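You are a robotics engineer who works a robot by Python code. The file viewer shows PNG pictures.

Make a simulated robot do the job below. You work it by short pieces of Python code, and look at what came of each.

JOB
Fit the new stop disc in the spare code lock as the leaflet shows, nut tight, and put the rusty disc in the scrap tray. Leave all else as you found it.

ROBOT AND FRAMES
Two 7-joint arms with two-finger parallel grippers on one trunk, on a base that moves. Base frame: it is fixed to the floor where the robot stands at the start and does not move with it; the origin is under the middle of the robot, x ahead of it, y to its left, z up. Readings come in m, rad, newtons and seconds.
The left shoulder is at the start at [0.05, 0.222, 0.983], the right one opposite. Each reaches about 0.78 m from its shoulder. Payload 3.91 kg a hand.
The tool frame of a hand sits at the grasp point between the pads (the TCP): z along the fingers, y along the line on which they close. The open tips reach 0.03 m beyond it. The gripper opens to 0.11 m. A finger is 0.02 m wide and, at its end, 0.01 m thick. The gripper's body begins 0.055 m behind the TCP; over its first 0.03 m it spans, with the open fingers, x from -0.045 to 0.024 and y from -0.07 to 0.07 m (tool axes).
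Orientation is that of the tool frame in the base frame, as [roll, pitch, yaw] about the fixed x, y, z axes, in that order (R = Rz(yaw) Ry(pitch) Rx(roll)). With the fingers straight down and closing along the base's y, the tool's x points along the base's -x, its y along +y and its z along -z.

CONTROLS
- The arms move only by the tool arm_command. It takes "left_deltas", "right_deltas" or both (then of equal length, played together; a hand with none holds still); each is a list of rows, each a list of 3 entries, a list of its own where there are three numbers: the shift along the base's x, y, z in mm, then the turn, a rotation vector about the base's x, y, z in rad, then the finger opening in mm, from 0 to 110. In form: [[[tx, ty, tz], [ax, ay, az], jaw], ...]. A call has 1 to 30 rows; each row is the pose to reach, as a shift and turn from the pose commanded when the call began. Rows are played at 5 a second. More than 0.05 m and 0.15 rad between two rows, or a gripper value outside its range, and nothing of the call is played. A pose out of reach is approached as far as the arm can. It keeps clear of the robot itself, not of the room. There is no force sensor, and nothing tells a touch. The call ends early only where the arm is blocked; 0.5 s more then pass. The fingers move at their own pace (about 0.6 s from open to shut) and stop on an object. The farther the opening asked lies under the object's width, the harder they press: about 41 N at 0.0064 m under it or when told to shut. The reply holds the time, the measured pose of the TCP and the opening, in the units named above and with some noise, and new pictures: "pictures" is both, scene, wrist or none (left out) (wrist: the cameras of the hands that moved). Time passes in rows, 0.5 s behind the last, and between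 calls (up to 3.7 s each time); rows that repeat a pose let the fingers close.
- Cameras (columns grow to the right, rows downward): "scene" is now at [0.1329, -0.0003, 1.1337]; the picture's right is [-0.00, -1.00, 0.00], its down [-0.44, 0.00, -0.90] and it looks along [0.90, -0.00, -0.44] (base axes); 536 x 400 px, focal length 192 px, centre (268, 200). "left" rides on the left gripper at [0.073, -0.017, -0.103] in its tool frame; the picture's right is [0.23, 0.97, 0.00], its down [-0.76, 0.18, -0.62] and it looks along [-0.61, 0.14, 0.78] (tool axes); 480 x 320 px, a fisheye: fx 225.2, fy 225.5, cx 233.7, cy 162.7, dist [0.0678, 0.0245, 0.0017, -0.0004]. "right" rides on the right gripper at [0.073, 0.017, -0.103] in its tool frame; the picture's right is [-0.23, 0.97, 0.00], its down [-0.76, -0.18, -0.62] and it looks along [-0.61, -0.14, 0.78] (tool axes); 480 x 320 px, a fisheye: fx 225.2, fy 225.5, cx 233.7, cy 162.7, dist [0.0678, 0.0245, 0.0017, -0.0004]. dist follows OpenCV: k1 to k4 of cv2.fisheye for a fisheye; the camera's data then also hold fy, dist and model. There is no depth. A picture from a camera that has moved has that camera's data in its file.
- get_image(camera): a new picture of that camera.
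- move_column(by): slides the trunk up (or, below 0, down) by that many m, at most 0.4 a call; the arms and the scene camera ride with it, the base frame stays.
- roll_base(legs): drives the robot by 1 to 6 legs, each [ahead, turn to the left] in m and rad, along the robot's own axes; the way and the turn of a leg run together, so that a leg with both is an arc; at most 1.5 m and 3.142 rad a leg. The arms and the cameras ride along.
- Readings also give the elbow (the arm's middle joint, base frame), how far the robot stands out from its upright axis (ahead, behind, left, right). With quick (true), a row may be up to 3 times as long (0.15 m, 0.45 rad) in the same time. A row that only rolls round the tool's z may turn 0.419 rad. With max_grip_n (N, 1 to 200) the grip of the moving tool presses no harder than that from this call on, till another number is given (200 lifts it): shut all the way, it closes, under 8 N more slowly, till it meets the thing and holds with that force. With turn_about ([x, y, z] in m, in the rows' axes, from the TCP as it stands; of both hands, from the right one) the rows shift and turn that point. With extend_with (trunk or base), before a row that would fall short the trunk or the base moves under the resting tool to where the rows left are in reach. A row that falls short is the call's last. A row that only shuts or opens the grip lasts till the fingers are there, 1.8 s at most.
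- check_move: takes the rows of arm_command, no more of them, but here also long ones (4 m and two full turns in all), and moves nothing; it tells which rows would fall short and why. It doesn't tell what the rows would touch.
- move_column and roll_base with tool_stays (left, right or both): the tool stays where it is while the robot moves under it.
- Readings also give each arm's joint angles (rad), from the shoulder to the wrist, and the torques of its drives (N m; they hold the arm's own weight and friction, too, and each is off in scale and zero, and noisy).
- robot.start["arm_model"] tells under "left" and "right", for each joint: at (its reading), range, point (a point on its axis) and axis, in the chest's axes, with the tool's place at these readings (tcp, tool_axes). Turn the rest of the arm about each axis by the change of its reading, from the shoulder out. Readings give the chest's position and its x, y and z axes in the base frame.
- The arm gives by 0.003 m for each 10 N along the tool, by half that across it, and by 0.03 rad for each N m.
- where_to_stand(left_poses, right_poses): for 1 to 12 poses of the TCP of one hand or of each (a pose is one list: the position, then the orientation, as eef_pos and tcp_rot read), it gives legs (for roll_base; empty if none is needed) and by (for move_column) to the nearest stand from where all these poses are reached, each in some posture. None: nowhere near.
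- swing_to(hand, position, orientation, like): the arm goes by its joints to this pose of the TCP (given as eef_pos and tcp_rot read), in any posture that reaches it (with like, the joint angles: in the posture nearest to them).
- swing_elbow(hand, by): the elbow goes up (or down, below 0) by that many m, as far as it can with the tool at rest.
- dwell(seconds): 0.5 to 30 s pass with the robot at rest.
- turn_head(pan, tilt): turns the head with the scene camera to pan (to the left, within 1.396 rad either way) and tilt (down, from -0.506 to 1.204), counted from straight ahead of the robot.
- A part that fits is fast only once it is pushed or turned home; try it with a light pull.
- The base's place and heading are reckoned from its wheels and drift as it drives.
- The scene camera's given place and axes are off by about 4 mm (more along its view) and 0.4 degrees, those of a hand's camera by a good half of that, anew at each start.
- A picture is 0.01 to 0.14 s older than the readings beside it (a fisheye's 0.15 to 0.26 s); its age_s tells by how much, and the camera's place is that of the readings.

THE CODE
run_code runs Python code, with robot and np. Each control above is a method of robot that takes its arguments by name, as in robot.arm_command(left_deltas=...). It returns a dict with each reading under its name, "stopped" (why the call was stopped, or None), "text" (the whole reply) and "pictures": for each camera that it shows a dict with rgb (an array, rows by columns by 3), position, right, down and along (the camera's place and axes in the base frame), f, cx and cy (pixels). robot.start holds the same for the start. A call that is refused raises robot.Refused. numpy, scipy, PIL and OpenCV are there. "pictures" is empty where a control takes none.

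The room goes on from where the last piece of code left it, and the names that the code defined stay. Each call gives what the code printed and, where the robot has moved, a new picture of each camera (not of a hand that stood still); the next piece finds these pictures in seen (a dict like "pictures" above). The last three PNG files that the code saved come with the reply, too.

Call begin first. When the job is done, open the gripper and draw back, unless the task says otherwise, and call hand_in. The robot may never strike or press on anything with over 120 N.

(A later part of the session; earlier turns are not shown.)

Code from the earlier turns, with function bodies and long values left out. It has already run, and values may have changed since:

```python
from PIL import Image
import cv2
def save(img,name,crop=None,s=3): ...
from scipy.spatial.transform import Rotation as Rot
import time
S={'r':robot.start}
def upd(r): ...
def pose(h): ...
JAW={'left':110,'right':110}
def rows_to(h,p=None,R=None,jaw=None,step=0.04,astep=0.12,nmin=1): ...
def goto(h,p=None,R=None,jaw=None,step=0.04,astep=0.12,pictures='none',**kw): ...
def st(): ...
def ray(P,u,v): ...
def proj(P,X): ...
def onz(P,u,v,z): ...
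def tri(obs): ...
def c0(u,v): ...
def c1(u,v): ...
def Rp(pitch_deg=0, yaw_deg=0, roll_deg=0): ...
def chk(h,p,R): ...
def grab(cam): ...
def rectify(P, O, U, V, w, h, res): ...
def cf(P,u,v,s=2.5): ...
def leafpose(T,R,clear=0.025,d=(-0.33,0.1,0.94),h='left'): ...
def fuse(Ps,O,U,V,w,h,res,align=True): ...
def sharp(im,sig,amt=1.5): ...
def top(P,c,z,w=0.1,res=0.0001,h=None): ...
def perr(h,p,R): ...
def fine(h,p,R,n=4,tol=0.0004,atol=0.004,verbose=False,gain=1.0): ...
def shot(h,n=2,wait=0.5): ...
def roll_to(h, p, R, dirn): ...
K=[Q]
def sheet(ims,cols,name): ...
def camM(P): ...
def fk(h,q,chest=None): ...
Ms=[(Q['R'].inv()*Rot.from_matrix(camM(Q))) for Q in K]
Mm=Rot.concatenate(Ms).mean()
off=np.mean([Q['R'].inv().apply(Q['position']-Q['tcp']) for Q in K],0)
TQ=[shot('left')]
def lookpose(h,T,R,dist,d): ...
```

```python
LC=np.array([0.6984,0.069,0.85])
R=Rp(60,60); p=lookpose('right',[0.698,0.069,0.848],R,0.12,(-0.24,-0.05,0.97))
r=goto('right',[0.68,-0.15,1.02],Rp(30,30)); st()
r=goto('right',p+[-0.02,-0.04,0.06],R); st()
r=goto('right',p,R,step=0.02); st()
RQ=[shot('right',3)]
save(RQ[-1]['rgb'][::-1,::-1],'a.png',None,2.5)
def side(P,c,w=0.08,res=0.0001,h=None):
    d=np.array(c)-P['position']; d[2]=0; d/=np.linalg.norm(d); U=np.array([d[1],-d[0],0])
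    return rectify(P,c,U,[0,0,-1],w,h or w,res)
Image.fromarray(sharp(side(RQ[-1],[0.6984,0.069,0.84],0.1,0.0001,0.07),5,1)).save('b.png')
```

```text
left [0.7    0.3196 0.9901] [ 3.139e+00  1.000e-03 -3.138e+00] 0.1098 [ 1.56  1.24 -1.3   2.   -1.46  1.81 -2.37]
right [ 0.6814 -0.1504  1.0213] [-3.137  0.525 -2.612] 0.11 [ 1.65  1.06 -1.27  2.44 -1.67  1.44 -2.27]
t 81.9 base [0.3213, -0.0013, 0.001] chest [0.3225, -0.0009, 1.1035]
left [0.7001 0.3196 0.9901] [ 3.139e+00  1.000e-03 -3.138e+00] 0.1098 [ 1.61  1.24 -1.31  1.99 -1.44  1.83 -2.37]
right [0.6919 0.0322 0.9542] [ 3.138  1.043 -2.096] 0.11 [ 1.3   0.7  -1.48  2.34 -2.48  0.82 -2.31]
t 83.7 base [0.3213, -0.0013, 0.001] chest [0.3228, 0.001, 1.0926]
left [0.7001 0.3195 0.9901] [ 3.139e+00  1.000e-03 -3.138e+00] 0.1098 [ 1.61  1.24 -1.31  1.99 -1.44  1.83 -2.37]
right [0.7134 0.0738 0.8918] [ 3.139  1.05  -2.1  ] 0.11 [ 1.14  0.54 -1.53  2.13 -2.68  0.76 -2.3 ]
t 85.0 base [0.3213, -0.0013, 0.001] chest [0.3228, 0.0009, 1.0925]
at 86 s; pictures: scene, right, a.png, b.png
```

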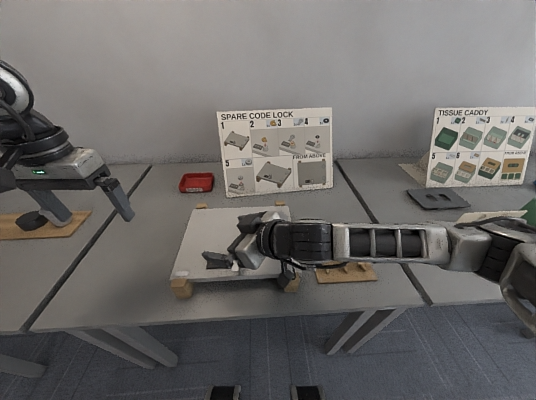

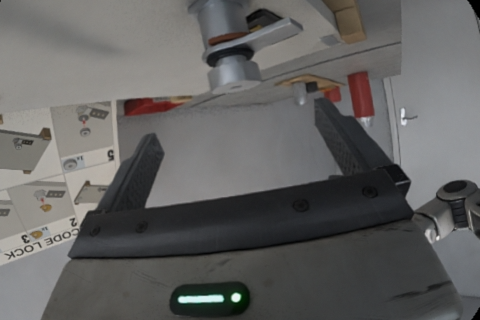

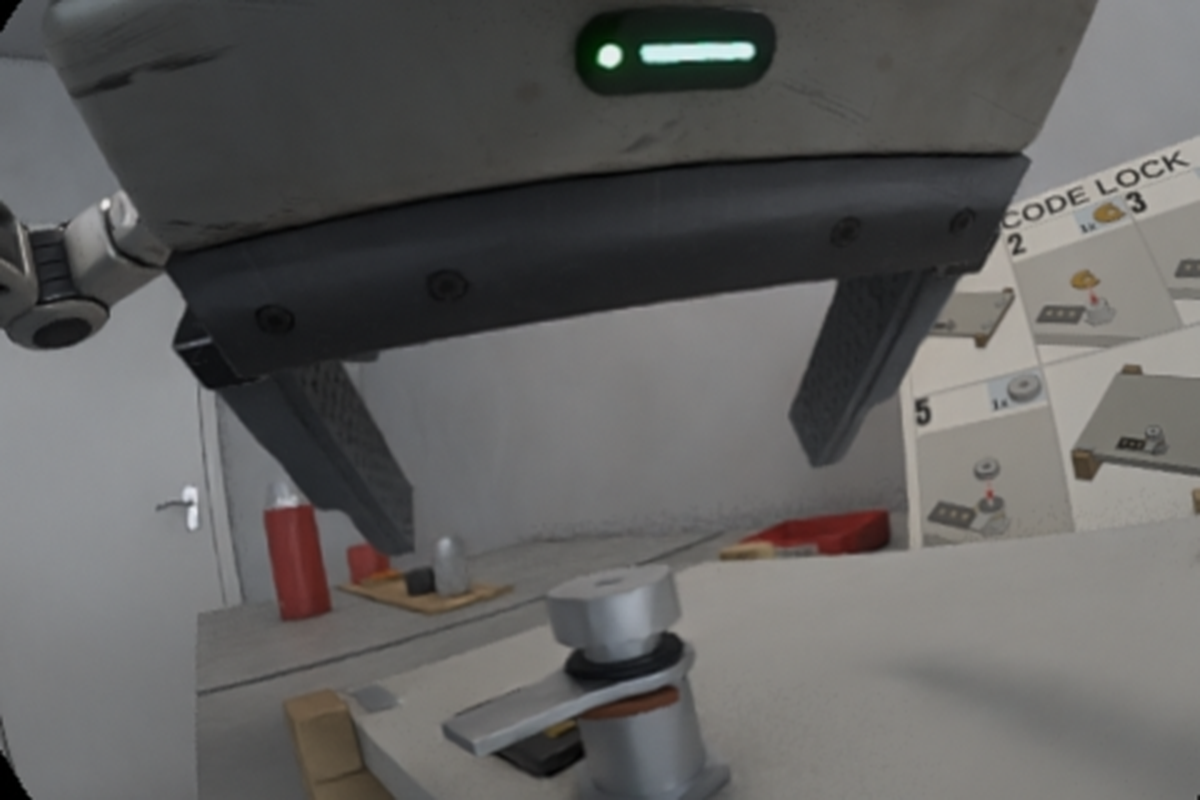

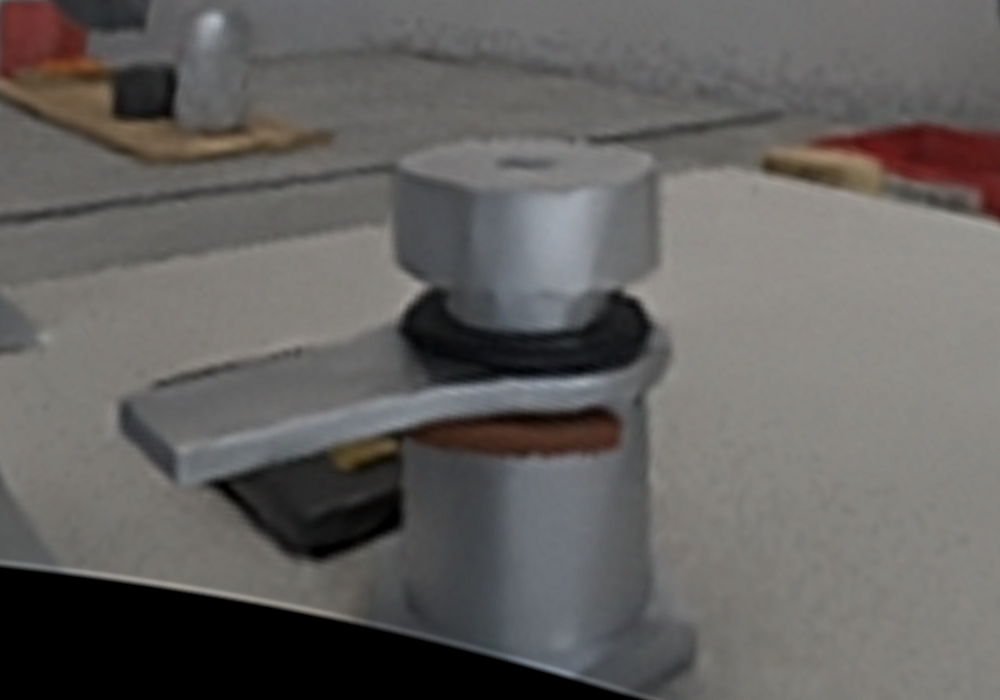

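```python
R=Rp(60,60)
p=lookpose('right',[0.698,0.069,0.848],R,0.18,(-0.24,-0.05,0.97))
r=goto('right',p,R,step=0.02); RQ.append(shot('right',3))
r=goto('right',[0.66,-0.16,0.96],Rp(60,65)); st()
def setjaw(h,j,n=3,**kw):
    JAW[h]=j
    return upd(robot.arm_command(**{h+'_deltas':[[[0,0,0],[0,0,0],j]]*n},pictures='none',**kw))
r=goto('left',[0.80,0.12,0.90],Rp(0,0,0)); st()
FQ={}
for j in [110,60,30,12,0]:
    r=setjaw('left',j); Q=shot('left',3); Q['gap']=S['r']['left_finger_gap']; FQ[j]=Q; print(j,Q['gap'])
MOUNT={'left':dict(t=np.array([0.073,-0.017,-0.103]),M=Mm.as_matrix())}
def toolcam(h,Q):
    P=dict(Q); m=MOUNT[h]; P['position']=m['t']; P['right'],P['down'],P['along']=m['M'].T; return P
def zoom(Q,box,s):
    x0,y0,x1,y1=box
    return cv2.resize(Q['rgb'][y0:y1,x0:x1],None,fx=s,fy=s,interpolation=cv2.INTER_CUBIC)
def drawpts(im,P,X,box,s,col=(255,0,0),closed=False,line=True):
    uv=(proj(P,X)-np.array(box[:2])+0.5)*s-0.5
    if line: cv2.polylines(im,[np.round(uv*16).astype(np.int32)],closed,col,1,cv2.LINE_AA,4)
    else:
        for u in uv: cv2.circle(im,tuple(np.round(u*16).astype(int).tolist()),24,col,-1,cv2.LINE_AA,4)
ims=[]
box=(120,80,350,200)
for j in [110,60,30,0]:
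    Q=FQ[j]; im=zoom(Q,box,3.2); P=toolcam('left',Q); g=Q['gap']/2
    for sg in(-1,1):
        drawpts(im,P,[[0.01,sg*g,-0.02],[0.01,sg*g,0.03],[-0.01,sg*g,0.03],[-0.01,sg*g,-0.02]],box,3.2)
    ims.append(im)
sheet(ims,2,'a.png')
```

```text
left [0.7    0.3195 0.99  ] [ 3.139  0.    -3.138] 0.1098 [ 1.47  1.24 -1.2   2.   -1.48  1.84 -2.37]
right [ 0.667  -0.1095  0.9458] [-3.133  1.043 -2.029] 0.11 [ 1.58  1.33 -1.88  2.47 -1.94  0.34 -2.99]
t 88.9 base [0.3213, -0.0013, 0.001] chest [0.3233, 0.0002, 1.1055]
left [0.7994 0.1193 0.899 ] [ 3.140e+00 -1.000e-03  3.139e+00] 0.1098 [ 1.38  0.52 -1.35  1.58 -1.74  1.69 -2.12]
right [ 0.6671 -0.1092  0.946 ] [-3.134  1.043 -2.027] 0.11 [ 1.58  1.33 -1.88  2.47 -1.94  0.35 -2.99]
t 91.3 base [0.3213, -0.0013, 0.001] chest [0.3235, 0.0003, 1.1055]
110 0.1098
60 0.0603
30 0.0302
12 0.0123
0 0.0
at 99 s; pictures: scene, right, left, a.png
```

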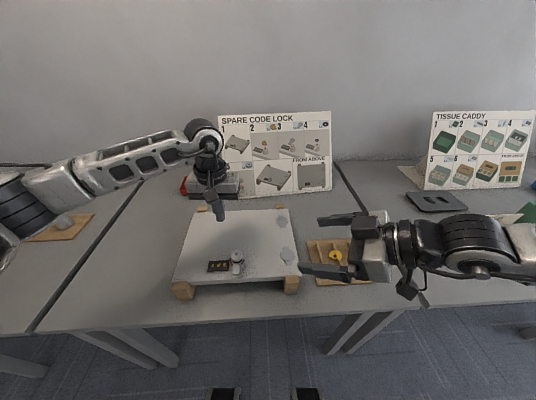

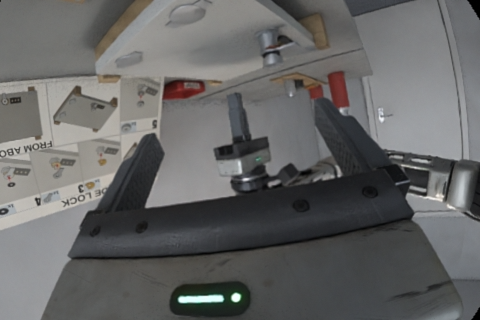

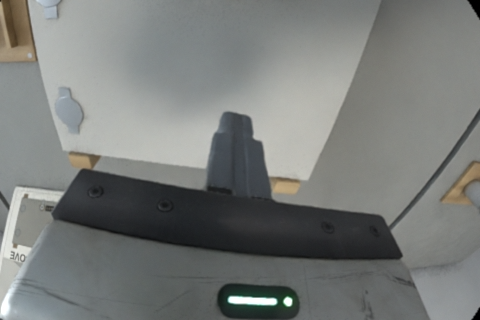

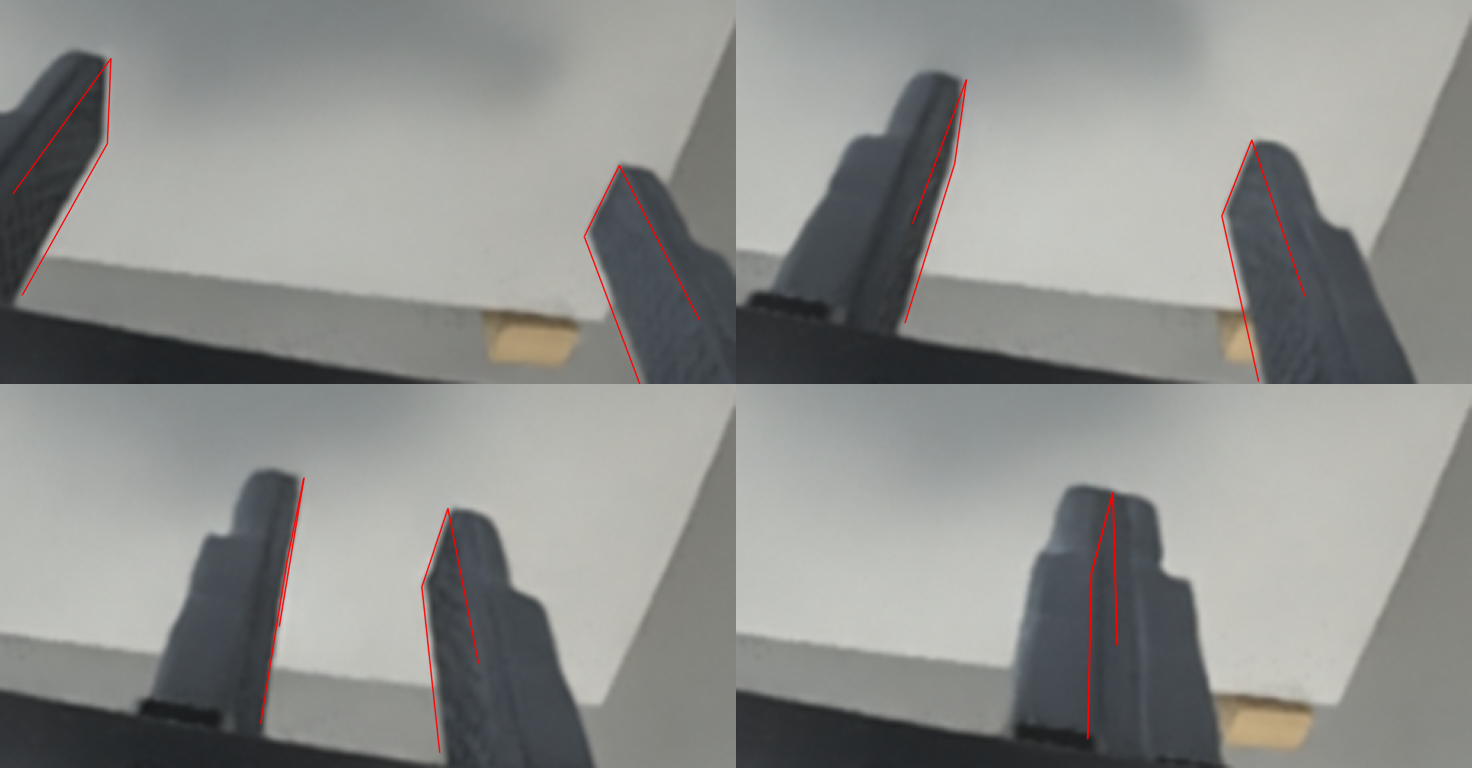

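```python
CMD={h:list(pose(h)) for h in ['left','right']}
LOG=[]
def resync(h): CMD[h]=list(pose(h))
def play(h,poses,jaws=None,pictures='none',**kw):
    # poses: list of (p,R), absolute in the tracked command frame
    i=0; r=None
    while i<len(poses):
        p0,R0=CMD[h]; rows=[]
        for k in range(i,min(i+30,len(poses))):
            p,R=poses[k]; rv=(R*R0.inv()).as_rotvec()
            if rows and np.linalg.norm(rv)>2.9: break
            rows.append([[float(x) for x in (np.array(p)-p0)*1000],[float(x) for x in rv],float(JAW[h] if jaws is None else jaws[k])])
        r=upd(robot.arm_command(**{h+'_deltas':rows},pictures=pictures,**kw))
        i+=len(rows); CMD[h]=[np.array(poses[i-1][0],float),poses[i-1][1]]
        if jaws is not None: JAW[h]=jaws[i-1]
        pm,Rm=pose(h); e=pm-CMD[h][0]; er=(Rm*CMD[h][1].inv()).as_rotvec()
        LOG.append((h,CMD[h][0].copy(),e,er))
        if r['stopped'] or np.linalg.norm(e)>0.012 or np.linalg.norm(er)>0.08:
            print('!! off',h,(e*1000).round(1),er.round(3),r['text'][:300]); raise RuntimeError('move fell short')
    return r
def mv(h,p=None,R=None,d=None,jaw=None,step=0.03,astep=0.12,hold=0,**kw):
    p0,R0=CMD[h]
    p=p0.copy() if p is None else np.array(p,float)
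    if d is not None: p=p+np.array(d)
    R=R0 if R is None else R
    rv=(R*R0.inv()).as_rotvec()
    n=int(max(1,np.ceil(np.linalg.norm(p-p0)/step-1e-6),np.ceil(np.linalg.norm(rv)/astep-1e-6)))
    if jaw is not None: JAW[h]=jaw
    ps=[(p0+(p-p0)*(i+1)/n,Rot.from_rotvec(rv*(i+1)/n)*R0) for i in range(n)]
    return play(h,ps+[ps[-1]]*hold,**kw)
def spin(h,deg,dz=0,astep=0.14,**kw):
    p0,R0=CMD[h]; a=np.radians(deg); n=int(np.ceil(abs(a)/astep))
    return play(h,[(p0+np.array([0,0,dz*(i+1)/n]),Rot.from_rotvec([0,0,a*(i+1)/n])*R0) for i in range(n)],**kw)
def rep(h='left'):
    r=S['r']; _,c,e,er=[l for l in LOG if l[0]==h][-1]
    print(h,'cmd',c.round(4),'read-cmd mm',(e*1000).round(1),'rot',(er*1000).round(0),'gap',r[h+'_finger_gap'],'j7',r[h+'_joint angles'][6],'tq',r[h+'_joint torques'],'t',r['time_s'])
def camtcp(Q,h='left'):
    Rt=Rot.from_matrix(camM(Q)@MOUNT[h]['M'].T); return Q['position']-Rt.apply(MOUNT[h]['t']),Rt
LC=np.array([0.6984,0.0684,0.855])
mv('left',[0.76,0.09,0.93],Rp(0),jaw=42); rep()
mv('left',[0.6984,0.0684,0.93],Rp(0)); rep()
mv('left',[0.6984,0.0684,0.905],Rp(0,0,-55)); rep()
QL=shot('left'); QR=shot('right',3); print(camtcp(QL)[0])
def view2(QL,QR,z=0.855,name='a.png',c=None,w=0.08):
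    c=LC if c is None else c
    a=top(QL,c,z,w,w/700); b=side(QR,[c[0],c[1],z+0.005],w,w/700)
    for im in (a,b):
        for k in (350,):
            im[k,::6]=(255,0,0); im[::6,k]=(255,0,0)
    sheet([a,b],2,name)
view2(QL,QR)
```

```text
left cmd [0.76 0.09 0.93] read-cmd mm [0.8 2.2 0.1] rot [ 3. -0. -0.] gap 0.0416 j7 -1.941 tq [10.57, 0.0, 9.08, 1.37, 0.0, -0.09, -0.06] t 100.1
left cmd [0.6984 0.0684 0.93  ] read-cmd mm [1.1 1.2 0.3] rot [ 6. -4.  3.] gap 0.0416 j7 -1.705 tq [9.08, 0.47, 9.76, 1.32, 0.01, -0.05, -0.07] t 101.1
left cmd [0.6984 0.0684 0.905 ] read-cmd mm [ 1.2  1.5 -0.4] rot [-1. -2.  1.] gap 0.0416 j7 -2.672 tq [9.11, 0.28, 9.0, 1.05, -0.04, -0.09, -0.01] t 103.1
[0.6969873  0.06944892 0.90607194]
at 104 s; pictures: scene, left, a.png
```

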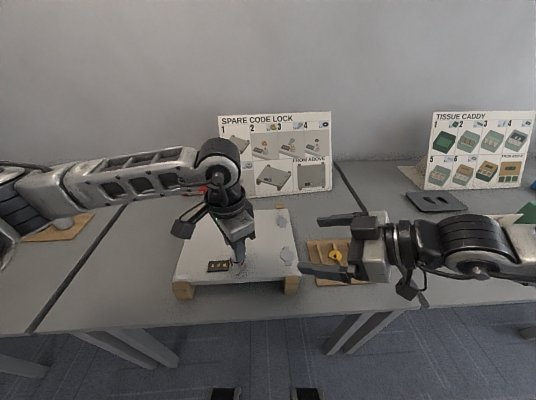

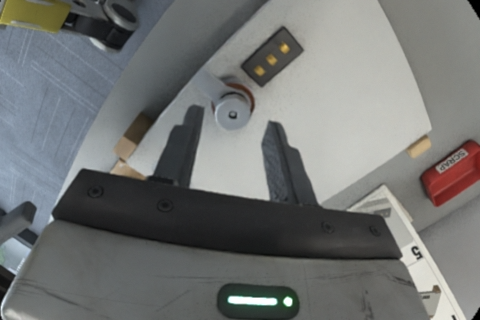

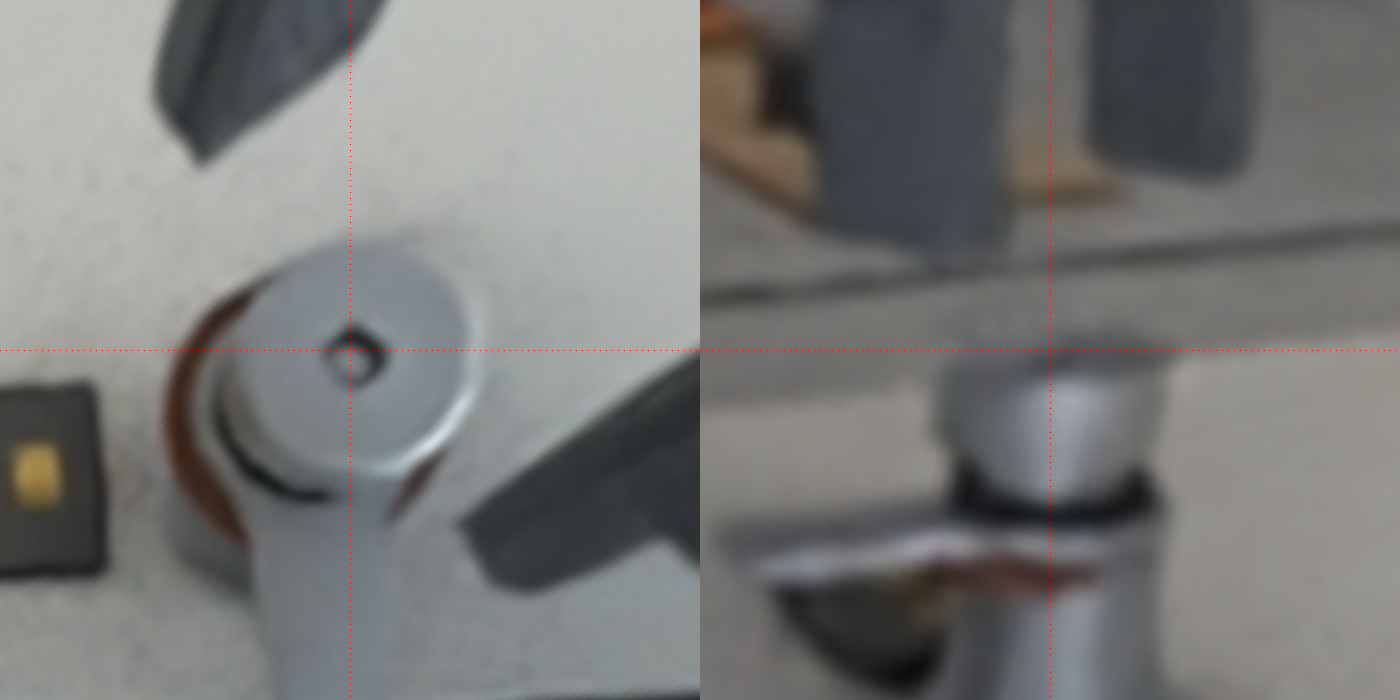

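```python
from scipy.optimize import least_squares
from scipy.ndimage import map_coordinates
from scipy.spatial import ConvexHull
def camof(Q,h=None,mount=None,pose6=None):
    # camera from the mean of both pose sources, plus corrections; returns the camera dict with tool pose
    h=h or Q['h']; m=mount or MOUNT[h]
    if 'p0' not in Q:
        Rt=Rot.from_matrix(camM(Q)@NOM[h]['M'].T); pc=Q['position']-Rt.apply(NOM[h]['t'])
        Q['p0']=(pc+Q['tcp'])/2; Q['R0']=Rot.concatenate([Rt,Q['R']]).mean().as_matrix(); Q['pc']=pc; Q['Rc']=Rt
    p=Q['p0']; R=Q['R0']
    if pose6 is not None:
        p=p+pose6[:3]; R=Rot.from_rotvec(pose6[3:6]).as_matrix()@R
    M=R@m['M']
    return dict(rgb=Q['rgb'],position=p+R@m['t'],right=M[:,0],down=M[:,1],along=M[:,2],f=Q['f'],fy=Q['fy'],cx=Q['cx'],cy=Q['cy'],dist=Q['dist'],tp=p,tR=R,gap=Q.get('gap',0.11))
MR=Rot.concatenate([(Q['R'].inv()*Rot.from_matrix(camM(Q))) for Q in RQ+[QR]]).mean()
def orth(M): u,s,vt=np.linalg.svd(M); return u@vt
print(Mm.as_matrix().T.round(4),MR.as_matrix().T.round(4),[Q['R'].inv().apply(Q['position']-Q['tcp']).round(4) for Q in RQ+[QR]])
NOM={'left':dict(t=np.array([0.073,-0.017,-0.103]),M=Mm.as_matrix()),'right':dict(t=np.array([0.073,0.017,-0.103]),M=MR.as_matrix())}
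MOUNT={k:dict(v) for k,v in NOM.items()}
def shot(h,n=2,wait=0.5):
    rr=upd(robot.dwell(seconds=wait)); ims=[]
    for i in range(n):
        r=robot.get_image(camera=h); P=r['pictures'][h]; ims.append(P['rgb'].astype(np.float32))
    Q=dict(P); Q['rgb']=np.clip(np.mean(ims,0)+0.5,0,255).astype(np.uint8); Q['h']=h
    if h!='scene':
        Q['tcp']=np.array(rr[h+'_eef_pos']); Q['R']=Rot.from_euler('xyz',rr[h+'_tcp_rot']); Q['q']=np.array(rr[h+'_joint angles']); Q['gap']=rr[h+'_finger_gap']; Q['cmd']=(CMD[h][0].copy(),CMD[h][1]); Q['tq']=np.array(rr[h+'_joint torques'])
    return Q
QL['gap']=0.0416; QL['cmd']=(CMD['left'][0].copy(),CMD['left'][1])
def hitbox(o,X,lo,hi):
    d=X-o; d=np.where(np.abs(d)<1e-9,1e-9,d); t1=(np.array(lo)-o)/d; t2=(np.array(hi)-o)/d
    tn=np.minimum(t1,t2).max(1); tf=np.maximum(t1,t2).min(1); return (tn<tf)&(tf>0)&(tn<0.995)
def fingervis(C,X,m=0.002):
    o=C['tR'].T@(C['position']-C['tp']); Xt=(X-C['tp'])@C['tR']; g=C['gap']/2
    hid=hitbox(o,Xt,[-0.05,-0.085,-0.2],[0.028,0.085,-0.05])
    for lo,hi in [([-0.01-m,g-m,-0.06],[0.01+m,g+0.01+m,0.03+m]),([-0.01-m,g,-0.06],[0.01+m,g+0.02+m,0.008])]:
        hid|=hitbox(o,Xt,lo,hi)|hitbox(o,Xt,[lo[0],-hi[1],lo[2]],[hi[0],-lo[1],hi[2]])
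    uv=proj(C,X); return ~hid&(uv[:,0]>6)&(uv[:,0]<473)&(uv[:,1]>5)&(uv[:,1]<314)&(np.hypot(uv[:,0]-234,uv[:,1]-163)<268)
def hitcyl(o,X,c,r,z0,z1):
    hid=np.zeros(len(X),bool)
    for z in np.linspace(z0,z1,8):
        t=(z-o[2])/(X[:,2]-o[2]); Y=o+(X-o)*t[:,None]; hid|=(t<1)&(t>0)&(np.hypot(Y[:,0]-c[0],Y[:,1]-c[1])<r)
    return hid
def findedges(img,uv,nrm,rng=3.0,pol=None,chan=None):
    s=np.arange(-rng-1,rng+1.01,0.25); tan=np.stack([-nrm[:,1],nrm[:,0]],1)
    f=img.astype(np.float32) if chan is None else chan(img.astype(np.float32))[...,None]
    prof=0
    for a in(-0.7,0,0.7):
        pts=uv[:,None,:]+nrm[:,None,:]*s[None,:,None]+tan[:,None,:]*a
        prof=prof+cv2.remap(f,pts[...,0].astype(np.float32),pts[...,1].astype(np.float32),cv2.INTER_CUBIC).reshape(len(uv),len(s),-1)/3
    g=(prof[:,6:]-prof[:,:-6])/1.5; ss=s[3:-3]
    if pol is None: mag=np.sqrt((g**2).mean(-1))
    else: mag=np.maximum(g.mean(-1)*np.reshape(pol,(-1,1)),0)
    k=np.argmax(mag*np.exp(-(ss/(1.5*rng))**2),1); 
    I=np.arange(len(uv))
    for _ in range(4):
        k=np.clip(k,1,len(ss)-2); k=k+(mag[I,k+1]>mag[I,k])-(mag[I,k-1]>mag[I,k])*1
    ok=(k>0)&(k<len(ss)-1); k=np.clip(k,1,len(ss)-2)
    a,b,c=mag[I,k-1],mag[I,k],mag[I,k+1]; den=a-2*b+c; off=ss[k]+0.25*np.clip(0.5*(a-c)/np.where(np.abs(den)<1e-6,-1e-6,den),-1,1)
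    return off,b*ok
def overlay(C,curves,center,half=45,s=7):
    u,v=np.round(proj(C,center)[0]).astype(int); box=(u-half,v-half,u+half,v+half)
    pad=cv2.copyMakeBorder(C['rgb'],200,200,200,200,cv2.BORDER_CONSTANT)
    im=cv2.resize(pad[box[1]+200:box[3]+200,box[0]+200:box[2]+200],None,fx=s,fy=s,interpolation=cv2.INTER_CUBIC)
    for X in curves:
        if len(X): drawpts(im,C,X,box,s,line=False)
    return im
ims=[top(camof(Q),(0.70,0.11),0.82,0.075,0.00016) for Q in K[1:]]
sheet(ims,3,'a.png')
Image.fromarray(top(camof(K[3]),(0.76,0.08),0.818,0.42,0.0004,0.34)).save('b.png')
```

```text
[[ 2.271e-01  9.739e-01  6.000e-04]
 [-7.615e-01  1.779e-01 -6.233e-01]
 [-6.071e-01  1.411e-01  7.820e-01]] [[-0.2275  0.9738  0.001 ]
 [-0.7609 -0.1771 -0.6243]
 [-0.6077 -0.1428  0.7812]] [array([ 0.0734,  0.0159, -0.1048]), array([ 0.0725,  0.0152, -0.1034]), array([ 0.0714,  0.018 , -0.1054])]
at 104 s; pictures: a.png, b.png
```

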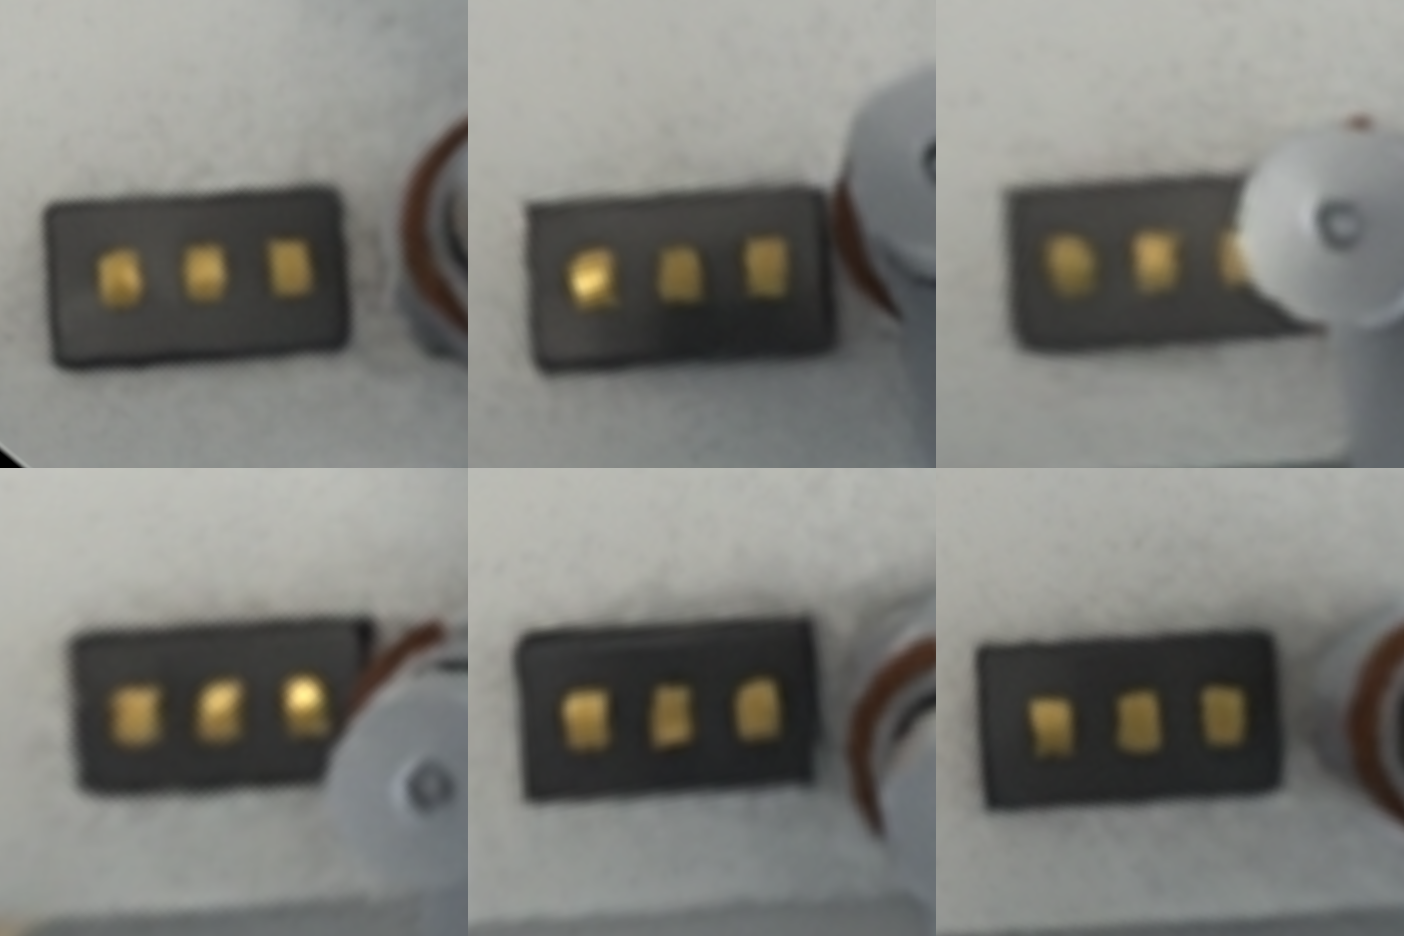

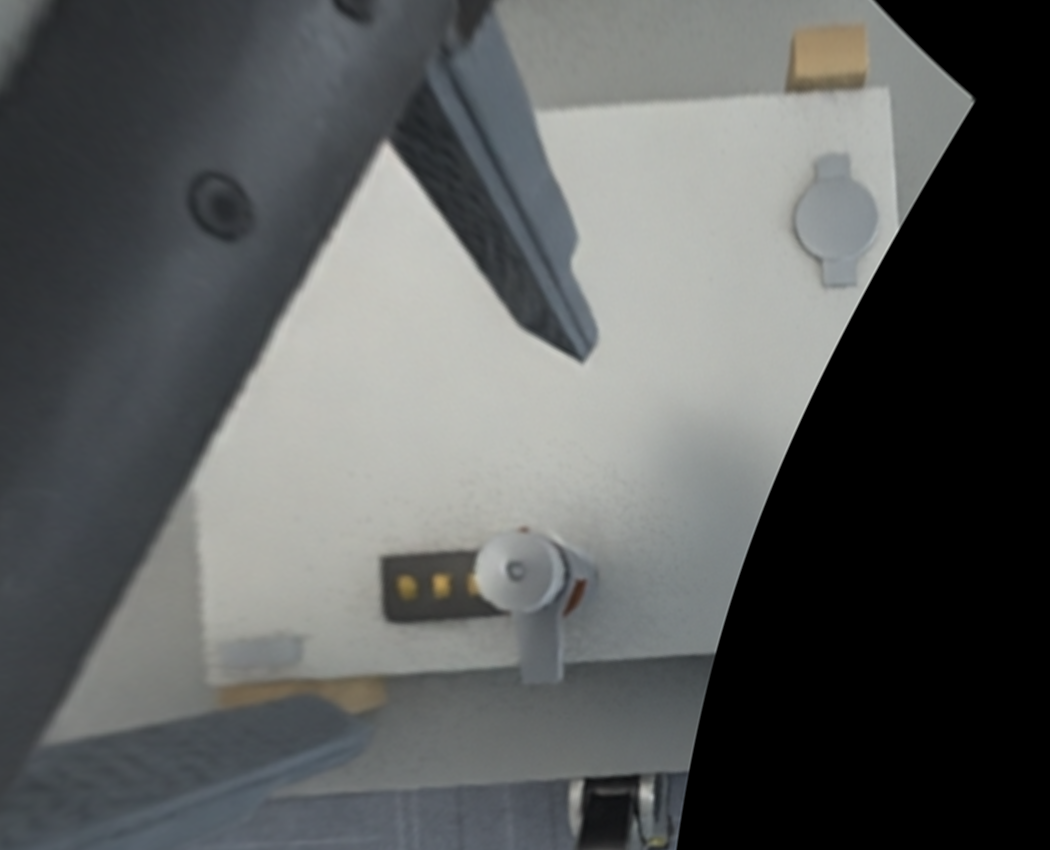

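```python
G=dict(x=0.6984,y=0.0684,psi=0.06,cu=-0.0015,cv=0.046,ca=0.013,cb=0.023,cz1=0.819,cz0=0.815,nr=0.0135,nz1=0.857,nz0=0.847,dr=0.017,dz1=0.836,dz0=0.833,tw=0.0075,tl=0.040,tz1=0.839,pf=-0.04,pl=0.127,pr=-0.15,pb=0.19,br=0.0125)
def L2W(g,X):
    X=np.atleast_2d(np.array(X,float)); c,s=np.cos(g['psi']),np.sin(g['psi'])
    return np.stack([g['x']+c*X[:,0]-s*X[:,1],g['y']+s*X[:,0]+c*X[:,1],X[:,2]],1)
def W2L(g,X):
    X=np.atleast_2d(np.array(X,float)); c,s=np.cos(g['psi']),np.sin(g['psi']); a=X[:,0]-g['x']; b=X[:,1]-g['y']
    return np.stack([c*a+s*b,-s*a+c*b,X[:,2]],1)
def seg(a,b,n):
    a=np.array(a,float);b=np.array(b,float); t=((np.arange(n)+0.5)/n*0.84+0.08)[:,None]; return a+(b-a)*t, np.tile((b-a)/np.linalg.norm(b-a),(n,1))
def arc(r,z,a0,a1,n,c=(0,0)):
    a=np.linspace(a0,a1,n); return np.stack([c[0]+r*np.cos(a),c[1]+r*np.sin(a),np.full(n,z)],1),np.stack([-np.sin(a),np.cos(a),0*a],1)
def lockcurves(g,cl,parts):
    # cl: camera position in the lock frame (fixed for the sampling); returns list of (name,points,tangents)
    out=[]; az=np.arctan2(cl[1],cl[0]); u,v,a,b=g['cu'],g['cv'],g['ca'],g['cb']
    if 'code' in parts:
        for (p,q,near,n) in [((u-a,v-b),(u-a,v+b),cl[0]<-0.014,14),((u+a,v-b),(u+a,v+b),cl[0]>0.012,14),((u-a,v-b),(u+a,v-b),cl[1]<0.023,8),((u-a,v+b),(u+a,v+b),cl[1]>0.069,8)]:
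            z=g['cz0'] if near else g['cz1']; out.append(('code',)+seg(p+(z,),q+(z,),n))
    if 'nut' in parts:
        out.append(('nut',)+arc(g['nr'],g['nz1'],az+1.6,az+2*np.pi-1.6,14))
        out.append(('nut0',)+arc(g['nr'],g['nz0'],az-1.2,az+1.2,10))
    if 'disc' in parts:
        aa=np.radians(np.linspace(20,245,22)); X,T=arc(g['dr'],0,aa[0],aa[-1],22); X[:,2]=np.where(np.cos(aa-az)>0.15,g['dz0'],g['dz1']); out.append(('disc',X,T))
    if 'cam' in parts:
        w,l=g['tw'],g['tl']
        for p,q,near in [((-l,-w),(-0.022,-w),cl[1]<-0.008),((-l,w),(-0.022,w),cl[1]>0.008),((-l,-w),(-l,w),cl[0]<-0.04)]:
            z=g['tz1']-(0.003 if near else 0); out.append(('cam',)+seg(p+(z,),q+(z,),5))
    if 'panel' in parts:
        z=g['cz0']
        if cl[0]>-0.03: out.append(('panel',)+seg((g['pf'],-0.10,z),(g['pf'],0.07,z),16))
        out.append(('panel',)+seg((g['pb'],-0.09,z),(g['pb'],0.07,z),10))
        if cl[1]<0.11: out.append(('panel',)+seg((-0.02,g['pl'],z),(0.18,g['pl'],z),12))
        if cl[1]>-0.14: out.append(('panel',)+seg((-0.03,g['pr'],z),(0.18,g['pr'],z),12))
    return out
def visible(g,C,name,Xl,parts,extra=None):
    X=L2W(g,Xl); v=fingervis(C,X); o=W2L(g,C['position'])[0]
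    if name in('code','panel'):
        v&=~hitcyl(o,Xl,(0,0),0.0195,0.815,0.838)
        if 'cam' in parts: v&=~hitbox(o,Xl,[-0.043,-0.011,0.834],[0,0.011,0.841])
    if name in('code','panel','disc','cam') and 'nut' in parts: v&=~hitcyl(o,Xl,(0,0),0.0152,0.8365,0.858)
    if name=='disc' and 'cam' in parts: v&=~hitbox(o,Xl,[-0.043,-0.012,0.8365],[0,0.012,0.840])
    if extra is not None: v&=extra(C,X)
    return v
def measure(g,C,parts,rng=3.0,extra=None,thr=5):
    cl=W2L(g,C['position'])[0]; cs=lockcurves(g,cl,parts)
    Xl=np.vstack([c[1] for c in cs]); Tl=np.vstack([c[2] for c in cs]); names=np.concatenate([[c[0]]*len(c[1]) for c in cs])
    vis=np.concatenate([visible(g,C,c[0],c[1],parts,extra) for c in cs])
    uv=proj(C,L2W(g,Xl)); t=proj(C,L2W(g,Xl+Tl*1e-4))-uv; t/=np.linalg.norm(t,axis=1)[:,None]; nrm=np.stack([t[:,1],-t[:,0]],1)
    off,mag=findedges(C['rgb'],uv,nrm,rng)
    w=np.clip((mag-thr)/15,0,1)*vis
    return dict(cl=cl,parts=parts,pt=uv+nrm*off[:,None],nrm=nrm,w=w,names=names)
def edgeres(g,C,m):
    Xl=np.vstack([c[1] for c in lockcurves(g,m['cl'],m['parts'])]); uv=proj(C,L2W(g,Xl))
    return ((uv-m['pt'])*m['nrm']).sum(1)*m['w']
def rob(r,s=0.5): return np.sign(r)*np.sqrt(2*s*s*(np.sqrt(1+(r/s)**2)-1))
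def mountc(h,v): return dict(t=NOM[h]['t']+v[:3],M=Rot.from_rotvec(v[3:]).as_matrix()@NOM[h]['M'])
ALLP=('code','nut','disc','cam','panel')
views=K+[QL]+RQ
keys=[k for k in G if k!='br']; g0=np.array([G[k] for k in keys]); gs=np.array([0.03 if k=='psi' else 0.004 for k in keys])
def unpack(x):
    g=dict(G); g.update(zip(keys,x[:len(keys)])); n=len(keys); mm={'left':x[n:n+6],'right':x[n+6:n+12]}; return g,mm,x[n+12:].reshape(-1,6)
x=np.concatenate([g0,np.zeros(12+6*len(views))])
sig6=np.array([0.0008]*3+[0.002]*3); sigm=np.array([0.0025]*3+[0.004]*3)
t0=time.time()
for it,rng in enumerate([5,4,3,2,2]):
    g,mm,pp=unpack(x)
    ms=[measure(g,camof(Q,mount=mountc(Q['h'],mm[Q['h']]),pose6=pp[i]),ALLP if Q['h']=='left' else ('nut','cam','disc'),rng) for i,Q in enumerate(views)]
    def res(x):
        g,mm,pp=unpack(x); mo={h:mountc(h,mm[h]) for h in mm}
        r=[rob(edgeres(g,camof(Q,mount=mo[Q['h']],pose6=pp[i]),ms[i]))/0.6 for i,Q in enumerate(views)]
        return np.concatenate(r+[(x[:len(keys)]-g0)/gs,mm['left']/sigm,mm['right']/sigm,(pp/sig6).ravel()])
    s=least_squares(res,x,x_scale=0.001,max_nfev=6); x=s.x; print(it,s.cost,time.time()-t0)
g,mm,pp=unpack(x)
print({k:round(float(v),4) for k,v in g.items()}); print({h:(v*1000).round(1) for h,v in mm.items()}); print((pp*1000).round(1))
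ims=[]
for i,Q in enumerate(views):
    C=camof(Q,mount=mountc(Q['h'],mm[Q['h']]),pose6=pp[i]); m=ms[i]
    X=L2W(g,np.vstack([c[1] for c in lockcurves(g,m['cl'],m['parts'])]))[m['w']>0]
    ims.append(overlay(C,[X],L2W(g,[0,0.015,0.84]),55,4))
sheet(ims[1:],3,'a.png')
```

```text
0 367.1908159416108 6.4616007804870605
1 257.01552666913636 12.226840257644653
2 200.80827916853775 17.808568954467773
3 112.10282950094437 23.098430156707764
4 98.55809213470422 27.914575576782227
{'x': 0.6986, 'y': 0.0687, 'psi': 0.0664, 'cu': 0.0, 'cv': 0.0468, 'ca': 0.0138, 'cb': 0.0249, 'cz1': 0.8149, 'cz0': 0.8116, 'nr': 0.0127, 'nz1': 0.8584, 'nz0': 0.8474, 'dr': 0.0177, 'dz1': 0.8355, 'dz0': 0.8369, 'tw': 0.0069, 'tl': 0.0393, 'tz1': 0.8415, 'pf': -0.0347, 'pl': 0.127, 'pr': -0.1498, 'pb': 0.1944, 'br': 0.0125}
{'left': array([-0.2,  0. , -1. , -1.7, -1.3,  0.4]), 'right': array([-0.3, -1.3,  2.7,  1.1, -0.2, -0.2])}
[[-0.1  0.1 -0.1  0.2  0.7  0.7]
 [ 0.4  0.1  0.4 -0.1 -0.7 -0.7]
 [ 0.5 -0.3 -0.4 -0.1  0.7  1.3]
 [-0.1 -0.3 -0.3  0.1 -0.6  0.6]
 [-0.5  0.1  1.  -0.1  0.4 -0.3]
 [ 0.2 -0.3 -0.   0.2  0.5 -0.2]
 [-0.4  0.5  0.   0.2  0.4 -0.6]
 [-0.2 -0.1 -0.4  0.2 -0.6 -0.9]
 [-0.6  0.1 -0.2  0.1 -0.1  0. ]
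 [ 0.8  0.1  0.1 -0.1 -0.1 -0.1]]
at 104 s; pictures: a.png
```

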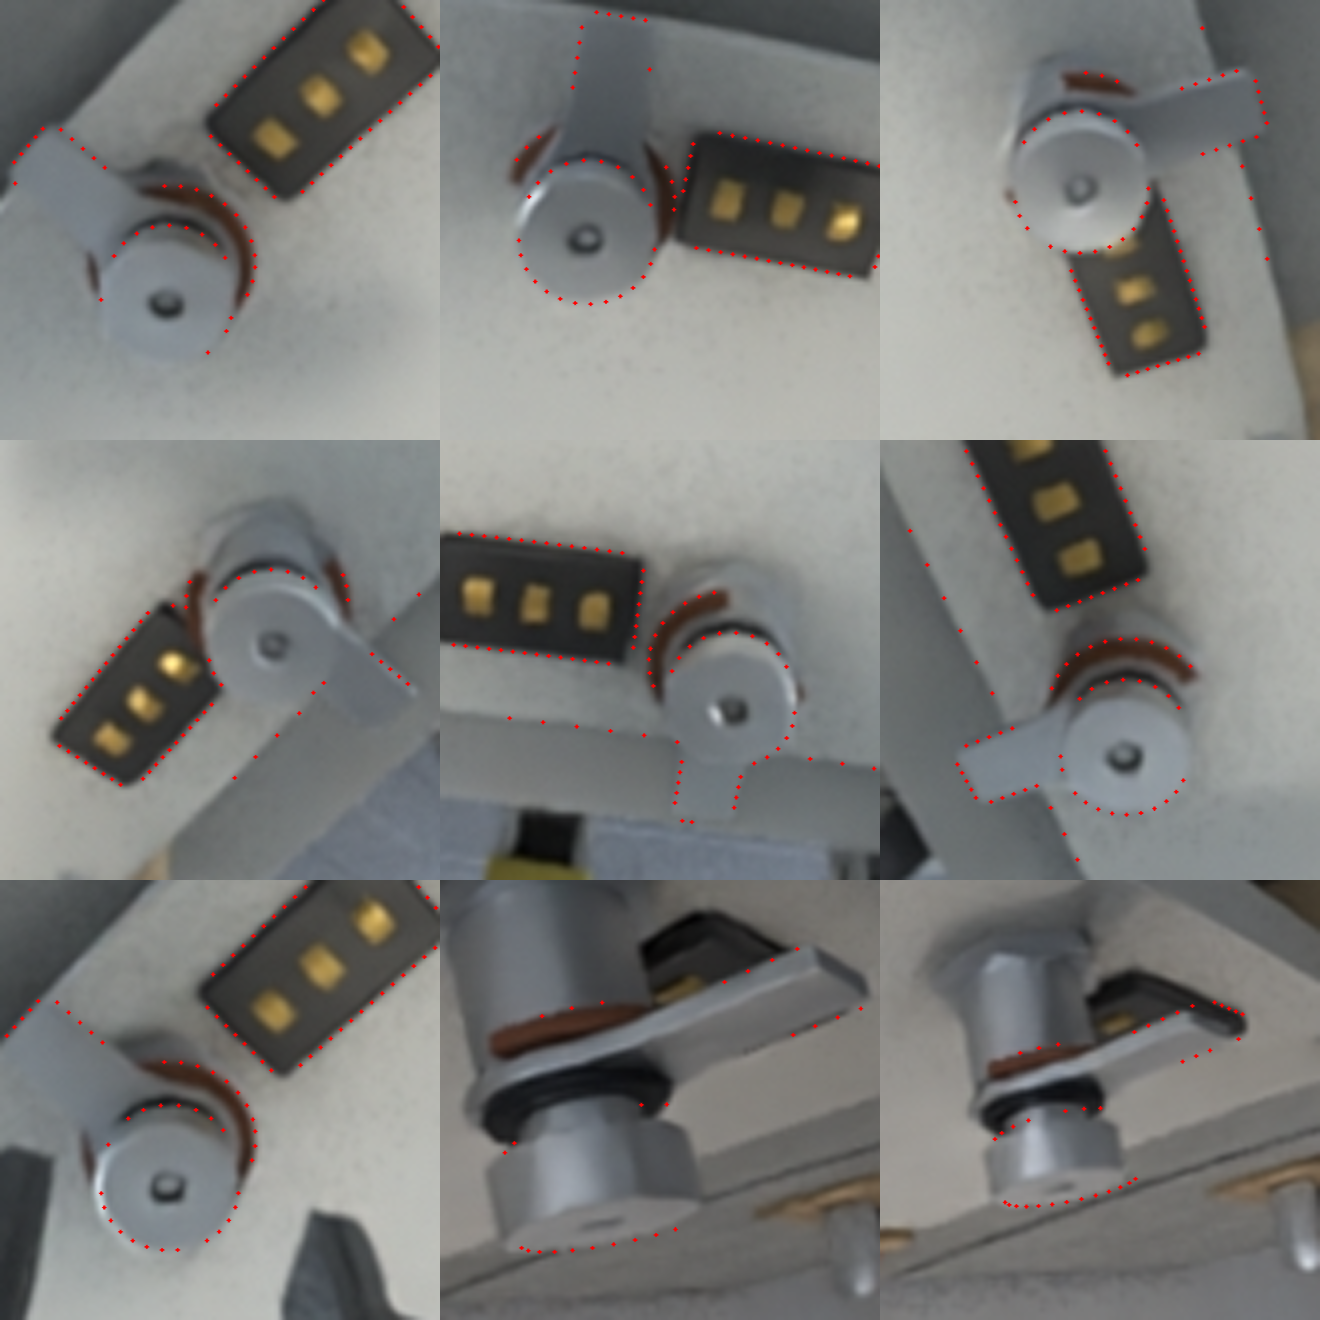

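```python
G.update({k:float(v) for k,v in g.items()}); G['dz1']=0.8375; G['dz0']=0.8345; G['dr']=0.017
MOUNT['left']=mountc('left',mm['left'])
def locate(Q,parts=('code','panel'),extra=None,verbose=True,sig=None):
    x=np.zeros(6); sg=sig6 if sig is None else sig
    for rng in(4,3,2):
        m=measure(G,camof(Q,pose6=x),parts,rng,extra)
        s=least_squares(lambda x:np.concatenate([rob(edgeres(G,camof(Q,pose6=x),m))/0.6,x/sg]),x,x_scale=0.001); x=s.x
    C=camof(Q,pose6=x); r=edgeres(G,C,m); C['m']=m; Q['C']=C
    tip=C['tp']+C['tR']@[0,0,0.03]; C['tip']=tip
    if verbose:
        e=''
        if 'cmd' in Q:
            ct=Q['cmd'][0]+Q['cmd'][1].apply([0,0,0.03]); e='tip-cmd mm %s rot-cmd %s'%(((tip-ct)*1000).round(2),((Rot.from_matrix(C['tR'])*Q['cmd'][1].inv()).as_rotvec()*1000).round(1))
        print('tip rel axis mm',((tip-[G['x'],G['y'],0])*1000).round(2),'zdir',(C['tR'][:2,2]*1000).round(1),'corr',(x*1000).round(1),'n',int((m['w']>0).sum()),'rms',np.sqrt((r**2).sum()/max(1e-9,(m['w']**2).sum())).round(2),e)
    return C
LC=np.array([G['x'],G['y'],0.855])
C=locate(QL,('code','panel','nut','cam'))
mv('left',[0.6984,0.0684,0.889],step=0.01); rep()
QL=shot('left'); C=locate(QL,('code','panel','nut','cam'))
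mv('left',[0.6984,0.0684,0.878],step=0.005); rep()
QL=shot('left'); C=locate(QL,('code','panel','nut','cam')); QR=shot('right',3)
view2(C,QR,0.858)
```

```text
tip rel axis mm [-3.9000e-01  8.3000e-01  8.7508e+02] zdir [3.  0.4] corr [-0.2 -0.2 -0.3  0.4 -0.5 -1.1] n 78 rms 0.31 tip-cmd mm [-0.2   1.11  0.08] rot-cmd [ 0.4 -3.   2.9]
left cmd [0.6984 0.0684 0.889 ] read-cmd mm [0.  1.1 0.6] rot [ 0. -2.  4.] gap 0.0416 j7 -2.67 tq [9.18, -0.25, 8.98, 0.84, -0.02, -0.03, -0.1] t 105.0
tip rel axis mm [-3.9000e-01  5.9000e-01  8.5899e+02] zdir [2.1 0.6] corr [ 0.   0.2  0.  -0.1 -0.1 -0.3] n 80 rms 0.41 tip-cmd mm [-0.2   0.87 -0.01] rot-cmd [ 0.6 -2.1  3.7]
left cmd [0.6984 0.0684 0.878 ] read-cmd mm [-0.1  1.1  0.2] rot [ 0. -2.  4.] gap 0.0416 j7 -2.679 tq [9.24, -0.24, 8.72, 1.33, -0.06, -0.14, -0.07] t 106.4
tip rel axis mm [2.0000e-01 1.0700e+00 8.4773e+02] zdir [2.3 0. ] corr [ 0.   0.1  0.2  0.1 -0.2 -0.1] n 76 rms 0.29 tip-cmd mm [ 0.39  1.35 -0.27] rot-cmd [ 0.  -2.3  4.8]
at 107 s; pictures: scene, left, a.png
```

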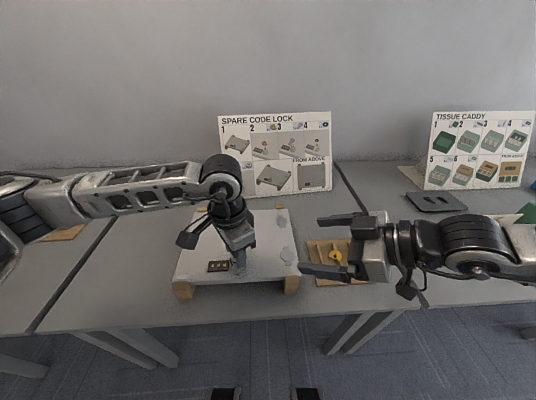

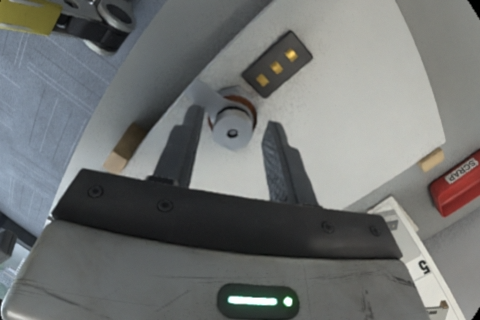

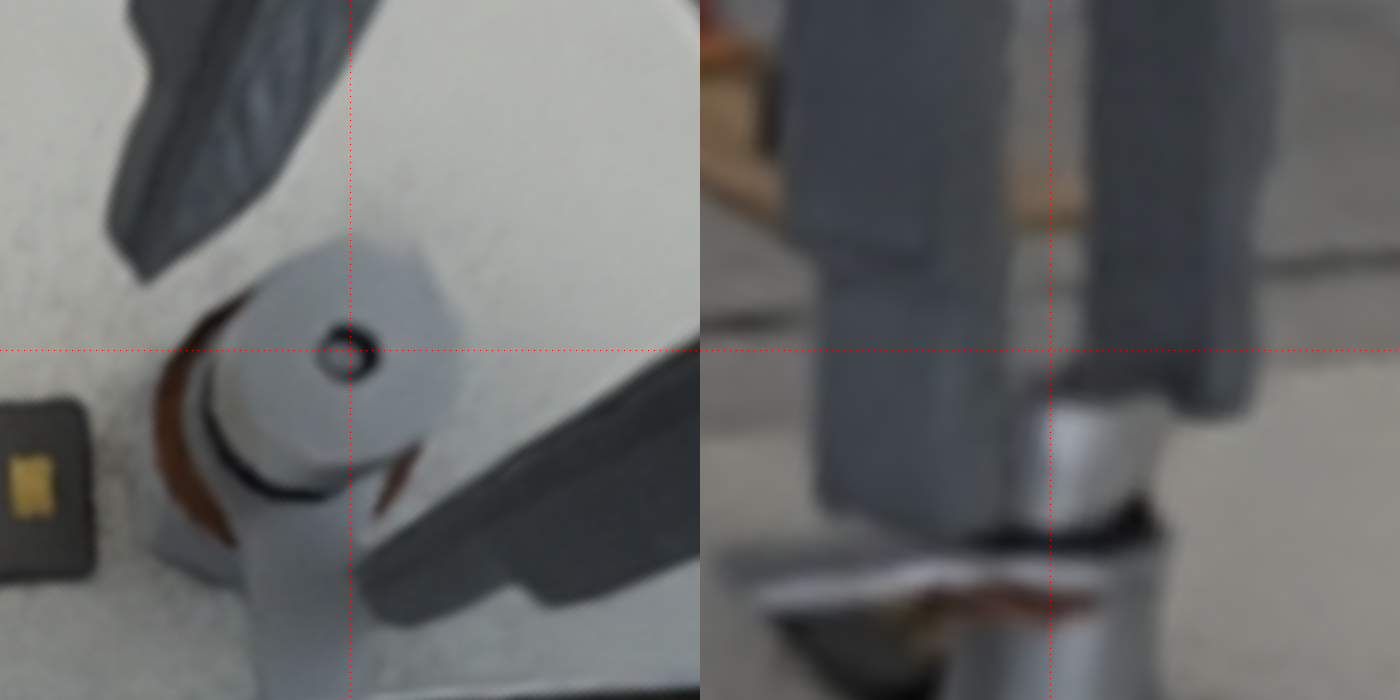

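```python
np.set_printoptions(suppress=True,linewidth=160)
mv('left',[0.6985,0.0676,0.8765]); rep()
def jaw(h,j,n=2,**kw):
    JAW[h]=j; return play(h,[tuple(CMD[h])]*n,**kw)
jaw('left',0,3); rep()
Q0=shot('left'); C0=locate(Q0,('code','panel','nut','cam'))
for k in range(3):
    spin('left',10,astep=0.06); rep()
QL=shot('left'); C=locate(QL,('code','panel','nut','cam')); QR=shot('right',3)
view2(C,QR,0.858)
```

```text
left cmd [0.6985 0.0676 0.8765] read-cmd mm [-0.1  1.2  0.3] rot [ 0. -2.  4.] gap 0.0416 j7 -2.677 tq [9.39, -0.55, 9.48, 1.05, -0.07, -0.08, -0.07] t 107.8
left cmd [0.6985 0.0676 0.8765] read-cmd mm [-0.3  1.1  0.2] rot [ 0. -2.  4.] gap 0.0241 j7 -2.677 tq [9.76, 0.4, 9.38, 0.99, 0.05, -0.04, -0.07] t 108.8
tip rel axis mm [  0.08  -0.09 847.01] zdir [ 2.2 -0.5] corr [ 0.3 -0.1  0.2 -0.1 -0.4 -0.4] n 70 rms 0.27 tip-cmd mm [0.17 0.99 0.51] rot-cmd [-0.5 -2.2  3.4]
left cmd [0.6985 0.0676 0.8765] read-cmd mm [-0.3  1.1  0.2] rot [-1. -2. -4.] gap 0.0241 j7 -2.51 tq [9.53, 0.06, 9.18, 1.24, -0.1, 0.17, 0.08] t 110.2
left cmd [0.6985 0.0676 0.8765] read-cmd mm [-0.3  1.   0.2] rot [ 1. -3. -5.] gap 0.0241 j7 -2.339 tq [8.61, -0.02, 8.28, 1.03, -0.1, 0.03, 0.07] t 111.1
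left cmd [0.6985 0.0676 0.8765] read-cmd mm [-0.3  1.   0.3] rot [ 1. -2. -0.] gap 0.0241 j7 -2.159 tq [8.6, 0.18, 9.1, 1.35, -0.09, -0.3, 0.09] t 112.1
tip rel axis mm [  0.02   0.06 847.2 ] zdir [2.3 3.1] corr [ 0.5  0.2 -0.1 -0.6  0.4 -0.4] n 70 rms 0.44 tip-cmd mm [0.11 1.14 0.7 ] rot-cmd [ 3.1 -2.4  5.1]
at 113 s; pictures: scene, left, a.png
```

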